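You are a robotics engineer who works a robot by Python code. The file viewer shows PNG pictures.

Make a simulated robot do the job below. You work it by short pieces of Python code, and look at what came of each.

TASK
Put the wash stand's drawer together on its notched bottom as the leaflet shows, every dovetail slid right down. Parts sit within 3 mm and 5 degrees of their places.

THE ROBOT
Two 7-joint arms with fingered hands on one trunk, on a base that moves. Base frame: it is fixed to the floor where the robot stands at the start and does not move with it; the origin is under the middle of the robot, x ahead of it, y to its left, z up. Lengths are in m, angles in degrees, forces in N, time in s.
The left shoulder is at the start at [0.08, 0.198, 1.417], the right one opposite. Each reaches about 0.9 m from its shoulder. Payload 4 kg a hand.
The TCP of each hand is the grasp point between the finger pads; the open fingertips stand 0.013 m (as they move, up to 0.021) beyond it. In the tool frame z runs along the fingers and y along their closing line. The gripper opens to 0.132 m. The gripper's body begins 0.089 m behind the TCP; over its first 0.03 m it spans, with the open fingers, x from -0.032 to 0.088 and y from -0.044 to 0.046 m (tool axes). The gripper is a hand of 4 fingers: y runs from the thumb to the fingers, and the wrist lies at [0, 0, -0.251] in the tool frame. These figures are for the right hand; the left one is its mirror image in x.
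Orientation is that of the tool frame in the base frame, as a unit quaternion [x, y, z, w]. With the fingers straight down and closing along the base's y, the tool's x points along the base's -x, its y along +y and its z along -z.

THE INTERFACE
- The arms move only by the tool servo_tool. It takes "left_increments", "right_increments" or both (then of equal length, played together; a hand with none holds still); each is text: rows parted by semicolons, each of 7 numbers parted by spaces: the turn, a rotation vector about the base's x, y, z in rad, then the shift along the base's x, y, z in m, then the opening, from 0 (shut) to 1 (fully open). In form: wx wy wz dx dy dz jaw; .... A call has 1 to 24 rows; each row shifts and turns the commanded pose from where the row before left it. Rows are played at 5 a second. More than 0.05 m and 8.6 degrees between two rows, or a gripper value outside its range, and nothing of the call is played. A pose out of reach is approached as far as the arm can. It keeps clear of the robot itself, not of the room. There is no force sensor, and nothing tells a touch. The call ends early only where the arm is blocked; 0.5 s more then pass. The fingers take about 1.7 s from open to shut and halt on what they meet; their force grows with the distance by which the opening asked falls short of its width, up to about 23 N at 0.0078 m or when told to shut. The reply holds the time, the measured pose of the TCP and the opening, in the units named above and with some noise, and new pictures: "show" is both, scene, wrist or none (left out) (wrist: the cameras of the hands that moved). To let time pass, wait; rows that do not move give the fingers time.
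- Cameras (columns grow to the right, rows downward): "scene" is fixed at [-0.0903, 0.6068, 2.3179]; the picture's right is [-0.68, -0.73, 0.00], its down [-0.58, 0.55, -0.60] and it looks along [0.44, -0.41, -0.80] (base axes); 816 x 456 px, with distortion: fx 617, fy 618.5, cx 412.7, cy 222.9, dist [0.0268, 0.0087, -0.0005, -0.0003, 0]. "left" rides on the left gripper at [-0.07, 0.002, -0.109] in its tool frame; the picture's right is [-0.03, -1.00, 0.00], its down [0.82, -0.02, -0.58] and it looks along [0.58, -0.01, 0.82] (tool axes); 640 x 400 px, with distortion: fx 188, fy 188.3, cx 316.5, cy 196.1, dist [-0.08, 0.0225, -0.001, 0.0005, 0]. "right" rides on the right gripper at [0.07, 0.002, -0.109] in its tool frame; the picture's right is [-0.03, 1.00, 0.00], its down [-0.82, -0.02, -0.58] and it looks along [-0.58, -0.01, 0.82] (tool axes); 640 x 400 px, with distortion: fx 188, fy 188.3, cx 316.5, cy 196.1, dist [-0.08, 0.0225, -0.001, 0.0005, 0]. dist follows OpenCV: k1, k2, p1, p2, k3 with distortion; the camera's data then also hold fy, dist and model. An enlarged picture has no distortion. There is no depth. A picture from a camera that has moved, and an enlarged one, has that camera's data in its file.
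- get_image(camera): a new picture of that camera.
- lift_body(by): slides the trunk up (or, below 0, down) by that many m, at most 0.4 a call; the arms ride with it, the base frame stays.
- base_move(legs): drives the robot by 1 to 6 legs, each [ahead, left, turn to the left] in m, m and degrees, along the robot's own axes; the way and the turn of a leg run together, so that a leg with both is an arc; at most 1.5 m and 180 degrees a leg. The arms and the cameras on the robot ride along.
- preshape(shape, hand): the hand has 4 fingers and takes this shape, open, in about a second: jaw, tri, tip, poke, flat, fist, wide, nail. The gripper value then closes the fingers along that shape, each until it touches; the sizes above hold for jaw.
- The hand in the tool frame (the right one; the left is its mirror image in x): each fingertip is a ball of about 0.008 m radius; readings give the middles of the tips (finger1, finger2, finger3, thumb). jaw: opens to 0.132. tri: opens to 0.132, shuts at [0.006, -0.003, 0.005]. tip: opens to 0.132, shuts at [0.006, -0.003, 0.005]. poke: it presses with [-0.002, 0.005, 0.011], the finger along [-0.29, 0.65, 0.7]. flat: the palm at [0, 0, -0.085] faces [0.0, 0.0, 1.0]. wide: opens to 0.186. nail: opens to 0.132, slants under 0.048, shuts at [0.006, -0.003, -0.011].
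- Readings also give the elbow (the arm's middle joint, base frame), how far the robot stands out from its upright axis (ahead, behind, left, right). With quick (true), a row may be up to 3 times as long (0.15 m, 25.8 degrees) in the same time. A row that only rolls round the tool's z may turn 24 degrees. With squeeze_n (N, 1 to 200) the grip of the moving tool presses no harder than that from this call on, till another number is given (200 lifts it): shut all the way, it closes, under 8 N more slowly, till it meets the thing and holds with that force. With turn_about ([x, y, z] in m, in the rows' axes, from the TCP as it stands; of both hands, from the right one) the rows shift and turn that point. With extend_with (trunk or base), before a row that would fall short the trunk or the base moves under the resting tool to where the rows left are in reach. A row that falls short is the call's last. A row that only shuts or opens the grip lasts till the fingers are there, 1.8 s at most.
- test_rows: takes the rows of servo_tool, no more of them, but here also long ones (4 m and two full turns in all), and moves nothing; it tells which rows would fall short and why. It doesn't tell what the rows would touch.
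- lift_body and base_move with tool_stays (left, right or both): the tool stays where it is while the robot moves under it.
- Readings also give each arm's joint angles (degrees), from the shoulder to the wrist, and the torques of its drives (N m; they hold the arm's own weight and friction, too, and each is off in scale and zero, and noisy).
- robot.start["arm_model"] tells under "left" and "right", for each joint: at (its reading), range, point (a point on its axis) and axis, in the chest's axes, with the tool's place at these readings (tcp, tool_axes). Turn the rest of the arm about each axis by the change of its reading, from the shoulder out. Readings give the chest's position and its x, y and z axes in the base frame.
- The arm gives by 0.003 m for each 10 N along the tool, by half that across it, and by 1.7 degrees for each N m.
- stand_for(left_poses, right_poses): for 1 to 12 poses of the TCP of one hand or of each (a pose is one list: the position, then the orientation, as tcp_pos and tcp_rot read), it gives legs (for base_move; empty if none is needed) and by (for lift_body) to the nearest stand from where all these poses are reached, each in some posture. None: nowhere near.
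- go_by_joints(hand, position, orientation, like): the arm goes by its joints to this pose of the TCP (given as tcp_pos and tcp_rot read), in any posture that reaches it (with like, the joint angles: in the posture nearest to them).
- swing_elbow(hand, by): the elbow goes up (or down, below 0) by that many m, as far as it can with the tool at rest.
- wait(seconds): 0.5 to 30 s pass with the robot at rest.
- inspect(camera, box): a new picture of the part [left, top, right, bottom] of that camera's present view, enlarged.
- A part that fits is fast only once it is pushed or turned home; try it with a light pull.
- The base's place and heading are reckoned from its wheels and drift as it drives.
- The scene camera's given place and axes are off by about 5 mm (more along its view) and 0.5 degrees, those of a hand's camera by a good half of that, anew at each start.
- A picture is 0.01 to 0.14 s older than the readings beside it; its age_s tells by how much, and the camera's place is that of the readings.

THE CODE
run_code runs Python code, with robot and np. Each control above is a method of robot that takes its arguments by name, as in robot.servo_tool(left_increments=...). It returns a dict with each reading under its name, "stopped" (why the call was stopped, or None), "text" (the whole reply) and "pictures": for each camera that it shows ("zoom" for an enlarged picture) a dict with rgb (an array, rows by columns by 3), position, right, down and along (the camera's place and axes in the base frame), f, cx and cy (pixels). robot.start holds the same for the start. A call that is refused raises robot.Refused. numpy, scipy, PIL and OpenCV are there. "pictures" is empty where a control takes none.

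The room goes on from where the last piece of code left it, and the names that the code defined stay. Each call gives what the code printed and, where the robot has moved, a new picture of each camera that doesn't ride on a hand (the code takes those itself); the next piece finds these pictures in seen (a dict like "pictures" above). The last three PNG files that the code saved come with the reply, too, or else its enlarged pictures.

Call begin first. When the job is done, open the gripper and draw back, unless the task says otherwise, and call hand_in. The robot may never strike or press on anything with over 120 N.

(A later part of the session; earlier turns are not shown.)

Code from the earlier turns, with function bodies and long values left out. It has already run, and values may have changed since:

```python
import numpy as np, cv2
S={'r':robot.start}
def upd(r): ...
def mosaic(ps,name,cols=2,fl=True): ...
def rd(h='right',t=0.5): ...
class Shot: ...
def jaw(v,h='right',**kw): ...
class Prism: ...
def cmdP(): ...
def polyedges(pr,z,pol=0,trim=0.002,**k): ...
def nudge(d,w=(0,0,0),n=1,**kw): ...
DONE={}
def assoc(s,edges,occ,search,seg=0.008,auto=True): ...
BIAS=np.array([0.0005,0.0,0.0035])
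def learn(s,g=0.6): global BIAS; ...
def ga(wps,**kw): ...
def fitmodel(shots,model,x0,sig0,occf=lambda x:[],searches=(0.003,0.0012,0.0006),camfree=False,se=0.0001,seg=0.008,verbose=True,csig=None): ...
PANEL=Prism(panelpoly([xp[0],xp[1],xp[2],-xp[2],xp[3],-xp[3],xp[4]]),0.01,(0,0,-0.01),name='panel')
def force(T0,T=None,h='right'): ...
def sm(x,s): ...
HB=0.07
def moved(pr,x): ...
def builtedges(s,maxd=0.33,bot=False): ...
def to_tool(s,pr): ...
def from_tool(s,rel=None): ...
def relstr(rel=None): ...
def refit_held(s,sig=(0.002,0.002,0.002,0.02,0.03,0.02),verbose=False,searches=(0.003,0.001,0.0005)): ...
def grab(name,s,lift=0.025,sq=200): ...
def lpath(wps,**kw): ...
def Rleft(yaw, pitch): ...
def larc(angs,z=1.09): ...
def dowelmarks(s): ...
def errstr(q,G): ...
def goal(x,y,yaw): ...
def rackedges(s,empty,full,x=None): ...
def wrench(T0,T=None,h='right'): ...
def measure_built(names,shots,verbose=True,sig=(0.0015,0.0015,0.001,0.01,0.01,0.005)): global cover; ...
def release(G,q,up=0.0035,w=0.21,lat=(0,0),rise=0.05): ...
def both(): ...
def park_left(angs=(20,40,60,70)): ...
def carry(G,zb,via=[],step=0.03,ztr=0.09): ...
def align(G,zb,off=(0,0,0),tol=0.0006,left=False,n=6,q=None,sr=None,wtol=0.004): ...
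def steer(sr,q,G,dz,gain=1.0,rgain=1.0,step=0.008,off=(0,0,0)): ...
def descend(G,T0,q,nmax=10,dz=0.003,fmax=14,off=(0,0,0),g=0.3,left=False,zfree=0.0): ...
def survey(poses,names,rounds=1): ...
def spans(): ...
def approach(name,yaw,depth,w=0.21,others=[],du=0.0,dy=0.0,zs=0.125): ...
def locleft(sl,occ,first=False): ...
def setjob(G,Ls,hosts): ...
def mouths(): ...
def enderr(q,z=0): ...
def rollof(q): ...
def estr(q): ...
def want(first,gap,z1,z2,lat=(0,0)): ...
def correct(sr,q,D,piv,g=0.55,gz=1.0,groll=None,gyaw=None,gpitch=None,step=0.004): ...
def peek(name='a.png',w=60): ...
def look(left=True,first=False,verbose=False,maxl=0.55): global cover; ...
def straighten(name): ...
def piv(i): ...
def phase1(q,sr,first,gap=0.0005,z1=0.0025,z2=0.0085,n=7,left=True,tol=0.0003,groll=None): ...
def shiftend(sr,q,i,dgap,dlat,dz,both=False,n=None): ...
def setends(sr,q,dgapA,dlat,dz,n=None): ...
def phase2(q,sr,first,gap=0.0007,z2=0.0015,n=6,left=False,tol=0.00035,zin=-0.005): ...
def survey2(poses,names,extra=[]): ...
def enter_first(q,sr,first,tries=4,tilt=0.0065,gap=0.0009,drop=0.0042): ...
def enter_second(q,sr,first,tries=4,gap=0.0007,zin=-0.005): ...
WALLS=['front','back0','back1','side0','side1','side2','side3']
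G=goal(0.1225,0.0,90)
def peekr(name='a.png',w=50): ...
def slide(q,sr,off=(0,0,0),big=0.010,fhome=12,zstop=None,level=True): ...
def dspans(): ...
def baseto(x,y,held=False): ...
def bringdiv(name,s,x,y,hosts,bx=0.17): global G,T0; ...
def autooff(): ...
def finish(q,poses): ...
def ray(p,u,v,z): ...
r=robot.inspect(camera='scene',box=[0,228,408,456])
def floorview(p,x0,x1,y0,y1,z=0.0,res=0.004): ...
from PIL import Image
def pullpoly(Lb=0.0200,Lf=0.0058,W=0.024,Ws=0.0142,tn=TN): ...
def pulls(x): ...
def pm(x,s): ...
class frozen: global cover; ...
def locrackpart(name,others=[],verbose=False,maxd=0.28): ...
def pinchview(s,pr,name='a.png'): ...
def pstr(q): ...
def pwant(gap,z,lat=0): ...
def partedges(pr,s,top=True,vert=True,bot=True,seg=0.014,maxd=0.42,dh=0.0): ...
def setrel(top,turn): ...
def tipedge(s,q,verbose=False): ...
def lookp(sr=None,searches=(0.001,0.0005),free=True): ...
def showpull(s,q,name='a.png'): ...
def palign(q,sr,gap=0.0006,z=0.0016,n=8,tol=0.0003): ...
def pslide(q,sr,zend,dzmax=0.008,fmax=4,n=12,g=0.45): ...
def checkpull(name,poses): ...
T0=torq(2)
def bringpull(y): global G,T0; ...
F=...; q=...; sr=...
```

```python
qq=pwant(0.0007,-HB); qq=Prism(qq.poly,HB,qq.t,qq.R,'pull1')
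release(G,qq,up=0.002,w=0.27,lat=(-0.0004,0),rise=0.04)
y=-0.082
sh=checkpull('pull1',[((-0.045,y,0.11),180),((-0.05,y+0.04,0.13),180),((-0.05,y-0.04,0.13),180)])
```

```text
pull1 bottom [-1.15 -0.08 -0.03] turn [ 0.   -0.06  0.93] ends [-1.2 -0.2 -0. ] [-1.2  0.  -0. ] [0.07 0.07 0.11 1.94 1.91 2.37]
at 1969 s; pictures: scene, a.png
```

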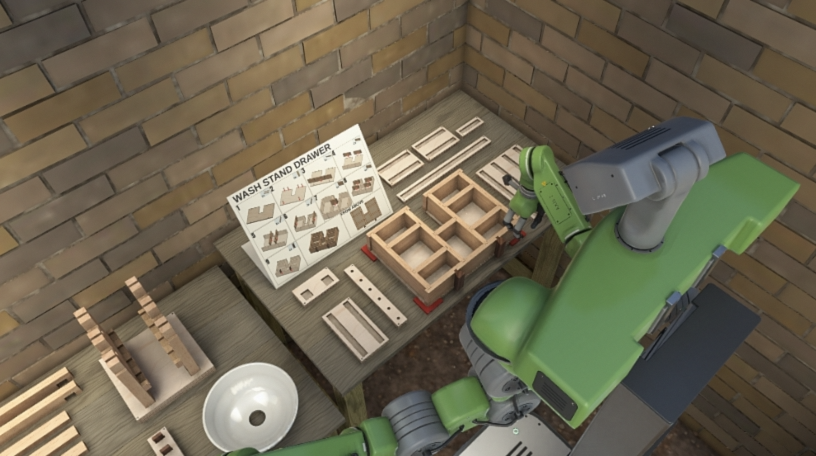

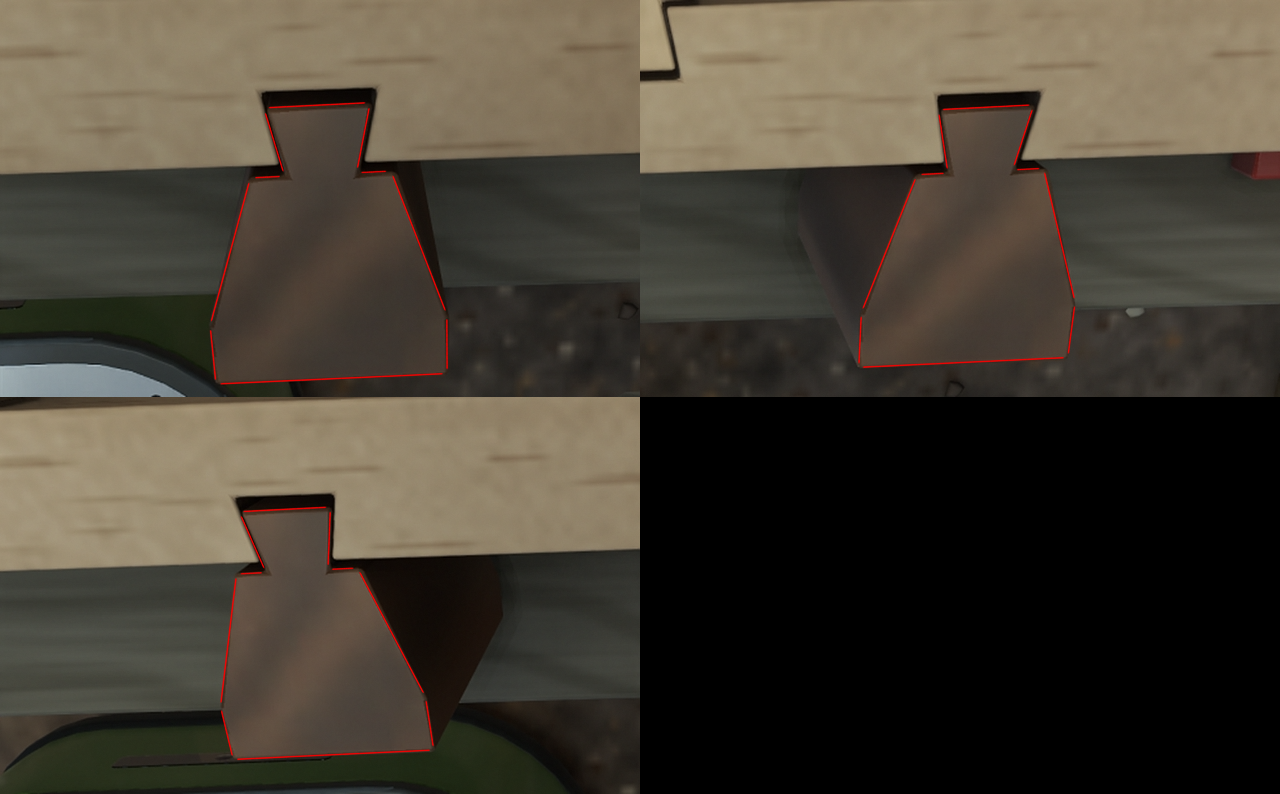

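```python
FS=[]; views=[]
def shotat(pos,yaw,zooms=[]):
    ga([(pos,yaw)],astep=8); s=Shot()
    w=[e for e in builtedges(s,0.3) if not str(e.get('own','')).startswith('pull')]
    fitmodel([s],lambda x,s:w,[0],[1],occf=lambda x:list(DONE.values()),searches=(0.003,0.001),camfree=True,verbose=False)
    assoc(s,polyedges(PANEL,0.01,seg=0.014,maxd=0.33),list(DONE.values()),0.001)
    for X,wd in zooms: views.append(s.zoom(np.array(X),w=wd))
    s.live=False; FS.append(s); learn(s,0.5)
c=cmdP()[0]+BIAS; ga([((c[0],c[1],0.15),),((0.03,-0.08,0.15),90)],astep=8)
shotat((-0.02,-0.10,0.125),0,[((-0.0074,-0.12,0.02),200)])
shotat((-0.02,0.10,0.125),0,[((-0.0074,0.12,0.02),200)])
ga([((0.08,0.1,0.16),0)]); baseto(0.13,-0.02)
shotat((0.12,0.2,0.125),-90,[((0.12,0.18,0.02),300)])
shotat((0.12,0.03,0.15),-90)
ga([((0.12,-0.05,0.16),0)],astep=8)
shotat((0.12,-0.2,0.125),90,[((0.12,-0.18,0.02),300)])
shotat((0.12,-0.03,0.15),90)
shotat((0.24,-0.08,0.125),180,[((0.25,-0.1,0.02),220)])
shotat((0.20,0.0,0.135),180,[((0.16,0.0,0.02),160)])
mosaic(views,'a.png')
names=[k for k in WALLS]
for k in names: straighten(k)
measure_built(names,FS,sig=(0.0015,0.0015,0.0015,0.002,0.002,0.005))
```

```text
base [0.1272, -0.0201, -0.9] None [0.1261, -0.0174, 1.4216]
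[]
n 269 inl 213 med 0.073 x [0.] sd [1000.      0.29    0.22    0.1     0.05    0.07    0.04]
reloc: shift [ 0.5  1.8 -0.3] yaw -0.17 PB [ 0.4982 -0.1726  0.8325] -1.24
269
front bottom [-0.51 -0.28  0.14] turn [ 0.06 -0.07  0.09] ends [-0.2 -0.3 -0. ] [-0.8 -0.3  0.3] sd [0.04 0.03 0.04] [0.02 0.05 0.01]
back0 bottom [-0.54 -0.17  0.49] turn [ 0.05 -0.    0.12] ends [-0.7 -0.2  0.6] [-0.4 -0.2  0.4] sd [0.04 0.04 0.09] [0.04 0.05 0.02]
back1 bottom [-0.88  0.2   0.54] turn [ 0.02 -0.06  0.12] ends [-1.   0.2  0.6] [-0.7  0.2  0.5] sd [0.04 0.04 0.08] [0.03 0.04 0.02]
side0 bottom [-0.03 -0.18  0.16] turn [ 0.02 -0.11  0.02] ends [-0.  -0.2 -0.1] [-0.  -0.1  0.4] sd [0.06 0.04 0.08] [0.07 0.04 0.03]
side1 bottom [-0.81 -0.12  0.39] turn [ 0.01 -0.06  0.12] ends [-0.8  0.1  0.5] [-0.8 -0.4  0.3] sd [0.06 0.05 0.07] [0.07 0.04 0.04]
side2 bottom [-0.28 -0.33  0.29] turn [-0.08 -0.11  0.  ] ends [-0.3 -0.3  0.1] [-0.3 -0.3  0.5] sd [0.04 0.04 0.05] [0.06 0.02 0.01]
side3 bottom [-0.49  0.07  0.3 ] turn [ 0.04 -0.05  0.16] ends [-0.5  0.4  0.4] [-0.5 -0.3  0.2] sd [0.04 0.03 0.05] [0.05 0.02 0.01]
notch bottom [-0.45  0.12  0.22] turn [ 0.12 -0.03  0.12] ends [-0.4  0.1  0.1] [-0.5  0.1  0.3] sd [0.07 0.04 0.05] [0.04 0.1  0.03]
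div0 bottom [-0.69  0.36  0.32] turn [ 0.07 -0.07  0.32] ends [-0.3  0.4  0.2] [-1.   0.4  0.4] sd [0.06 0.03 0.07] [0.04 0.08 0.03]
div2 bottom [-1.    0.08  0.21] turn [-0.    0.17  0.26] ends [-0.7  0.1  0.2] [-1.3  0.1  0.2] sd [0.05 0.03 0.05] [0.03 0.06 0.03]
div1 bottom [ 0.15 -0.39  0.29] turn [ 0.03 -0.35  0.16] ends [ 0.3 -0.4  0.3] [-0.  -0.4  0.3] sd [0.05 0.03 0.07] [0.03 0.06 0.03]
div3 bottom [-0.47 -0.13  0.13] turn [0.07 0.12 0.11] ends [-0.4 -0.1  0.1] [-0.6 -0.1  0.2] sd [0.05 0.03 0.06] [0.04 0.06 0.03]
[(208, 0.051), (163, 0.047), (154, 0.046), (320, 0.054), (153, 0.048), (314, 0.043), (281, 0.04), (344, 0.046)]
at 2003 s; pictures: scene, a.png
```

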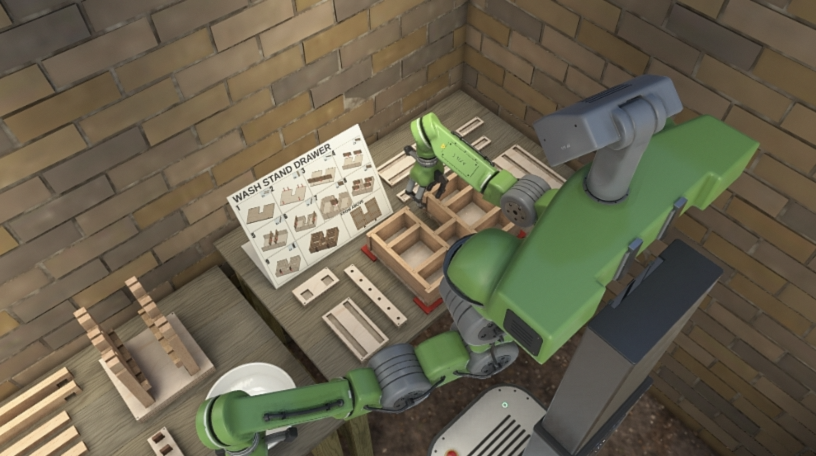

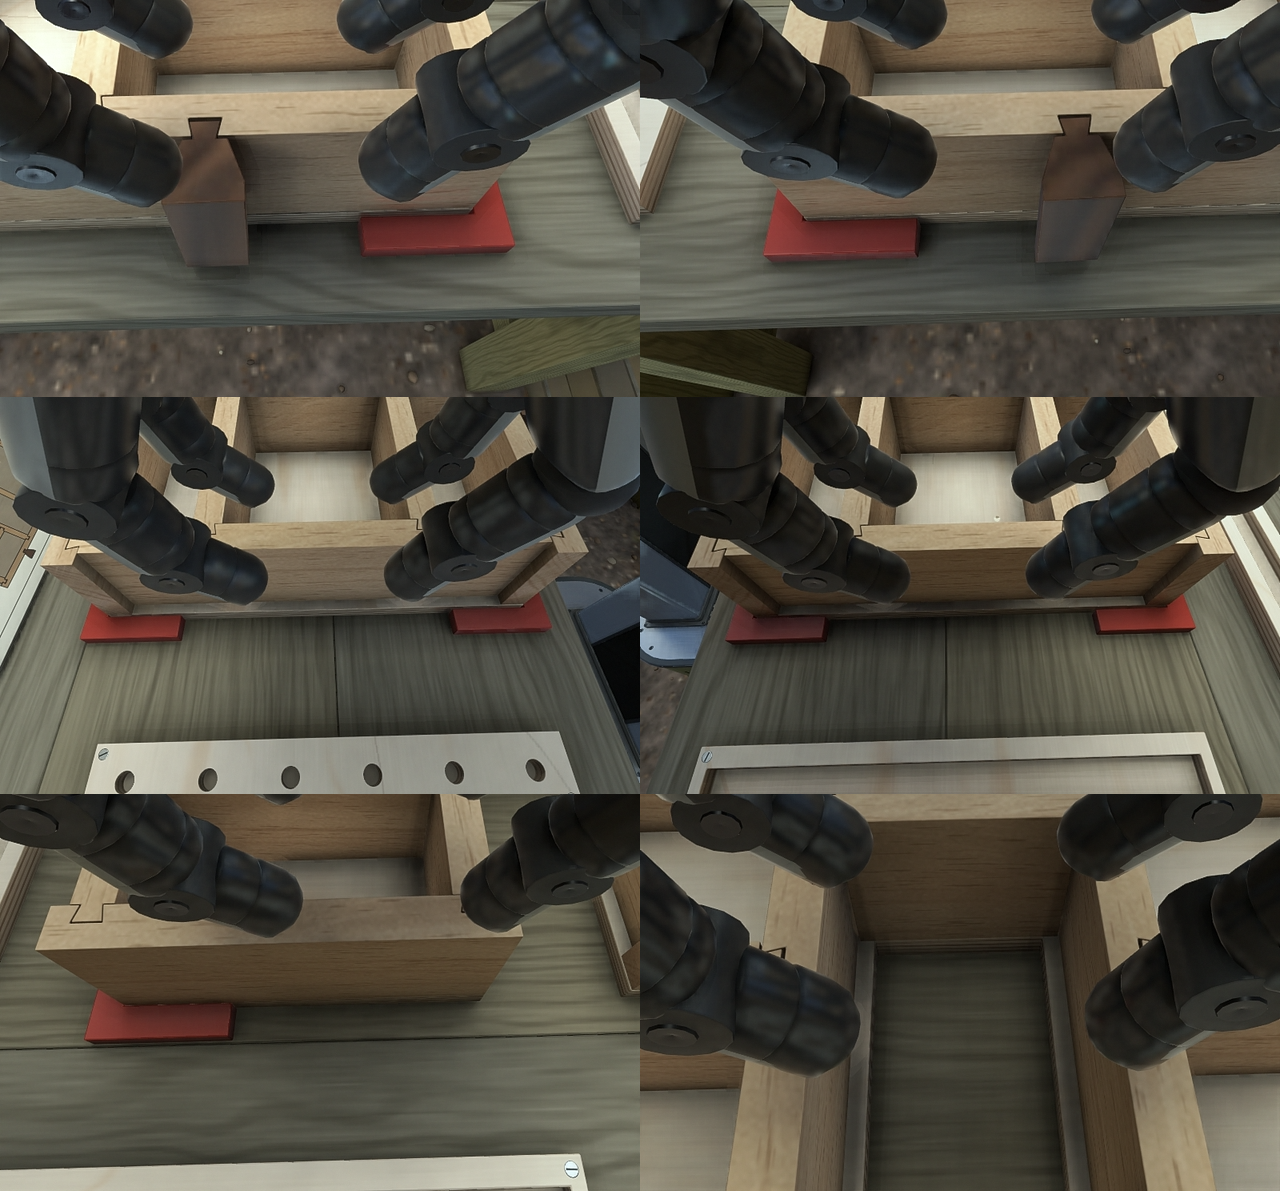

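```python
ga([((0.18,0.0,0.22),180),((0.10,0.0,0.28),180)])
s=Shot(); top=s.zoom(np.array([0.12,0,0.07]),w=420)
ga([((0.08,-0.05,0.28),90),((0.06,-0.1,0.28),0)],astep=8); jaw(1.0)
r=upd(robot.base_move(legs=[[-0.2,0,0]])); print(r['robot x, y, heading'],r['stopped'],r['right_tcp_pos'],r['right_width'],r['left_tcp_pos'],r['left_width'])
robot.wait(seconds=3)
r=robot.inspect(camera='scene',box=[330,150,560,320]); Image.fromarray(np.asarray(r['pictures']['zoom']['rgb'])).save('a.png')
Image.fromarray(np.asarray(s.full['rgb'])).save('b.png')
```

```text
Traceback (most recent call last):
  File "code198", line 3, in <module>
    ga([((0.08,-0.05,0.28),90),((0.06,-0.1,0.28),0)],astep=8); jaw(1.0)
    ~~^^^^^^^^^^^^^^^^^^^^^^^^^^^^^^^^^^^^^^^^^^^^^^^^^^^^^^^
  File "code46", line 6, in ga
    def ga(wps,**kw): return gpath([(np.array(w[0])-BIAS,)+tuple(w[1:]) for w in wps],**kw)
                             ~~~~~^^^^^^^^^^^^^^^^^^^^^^^^^^^^^^^^^^^^^^^^^^^^^^^^^^^^^^^^^
  File "code23", line 48, in gpath
    return path('right',[(toB(w[0]),(RBP()*(Rdown(w[1]) if np.isscalar(w[1]) else w[1])) if len(w)>1 else None) for w in wps],**kw)
  File "code30", line 17, in path
    if not ok: raise Short(t.split('\n')[0])
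               ^^^^^^^^^^^^^^^^^^^^^^^^^^^^^
Short: right hand would fall short: row 6, 10, 14, 18, 23 (row 6: joint 3, 6 at its end (1 is at the shoulder); short by 0.004 m and 4.0 degrees; no clear posture reaches the last pose from here; it does with the base -0.071 m ahead and 0.071 to the left; it does with the tool turned by [10.0, -11.0, 0.0] degrees about the base axes; with extend_with the robot looks for a place from which the rows are in reach)
at 2005 s; pictures: scene, 13593_zoom.png
```

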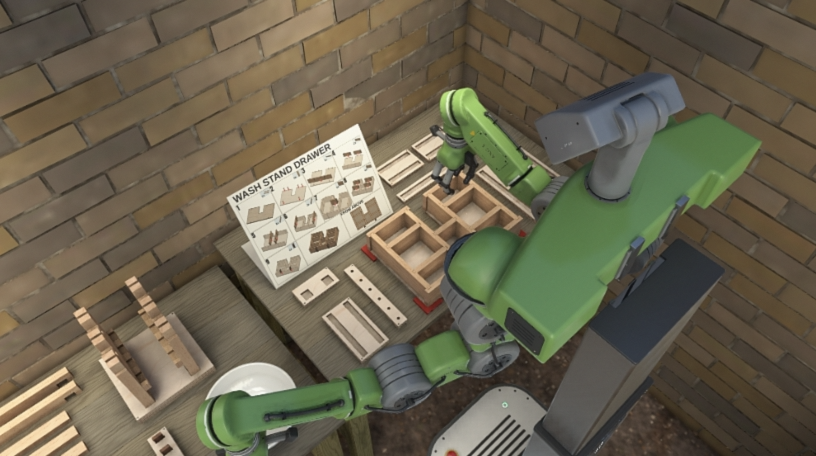

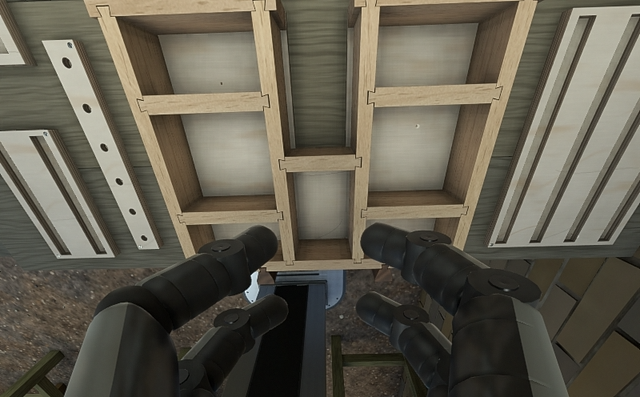

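```python
jaw(1.0); rd(); b=S['r']['robot x, y, heading']
r=upd(robot.base_move(legs=[[-b[0],-b[1],0]])); print(r['robot x, y, heading'],r['stopped'],r['right_tcp_pos'],r['right_width'],r['left_tcp_pos'],r['left_width'])
robot.wait(seconds=3)
r=robot.inspect(camera='scene',box=[330,150,560,320]); Image.fromarray(np.asarray(r['pictures']['zoom']['rgb'])).save('a.png')
r=robot.inspect(camera='scene',box=[280,195,400,275]); Image.fromarray(np.asarray(r['pictures']['zoom']['rgb'])).save('b.png')
Image.fromarray(np.asarray(robot.start['pictures']['scene']['rgb'])).save('c.png')
```

```text
[-0.0019, 0.0032, -1.1] None [0.467, -0.1566, 1.1161] 0.1317 [0.2336, 0.6109, 1.0965] 0.1859
at 2013 s; pictures: scene, a.png, b.png, c.png
```

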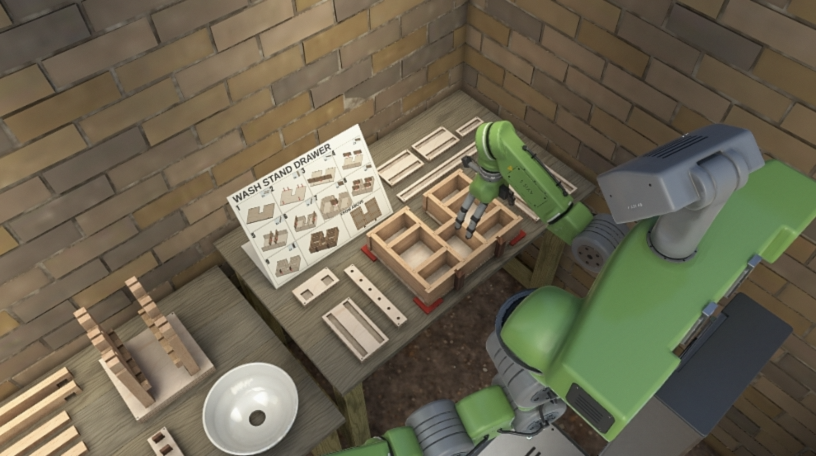

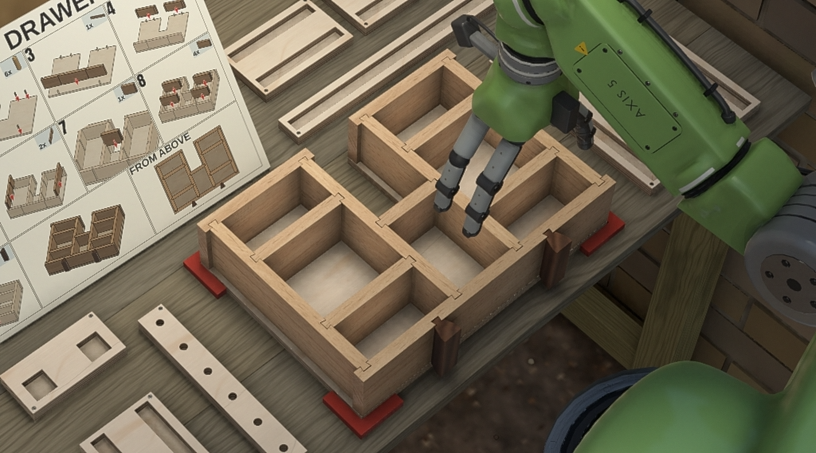

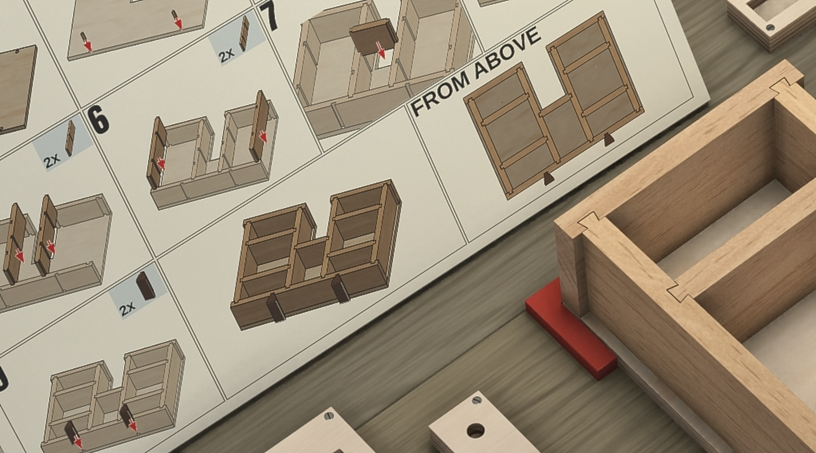

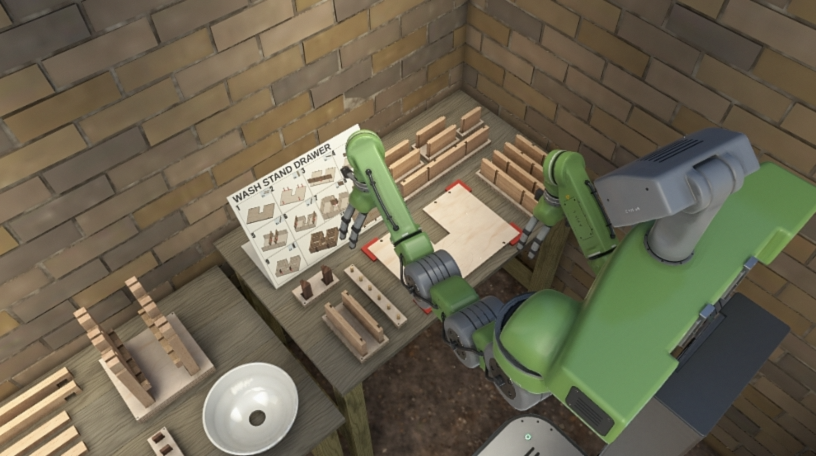

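Request:
hand_in()

```text
Handed in.
```

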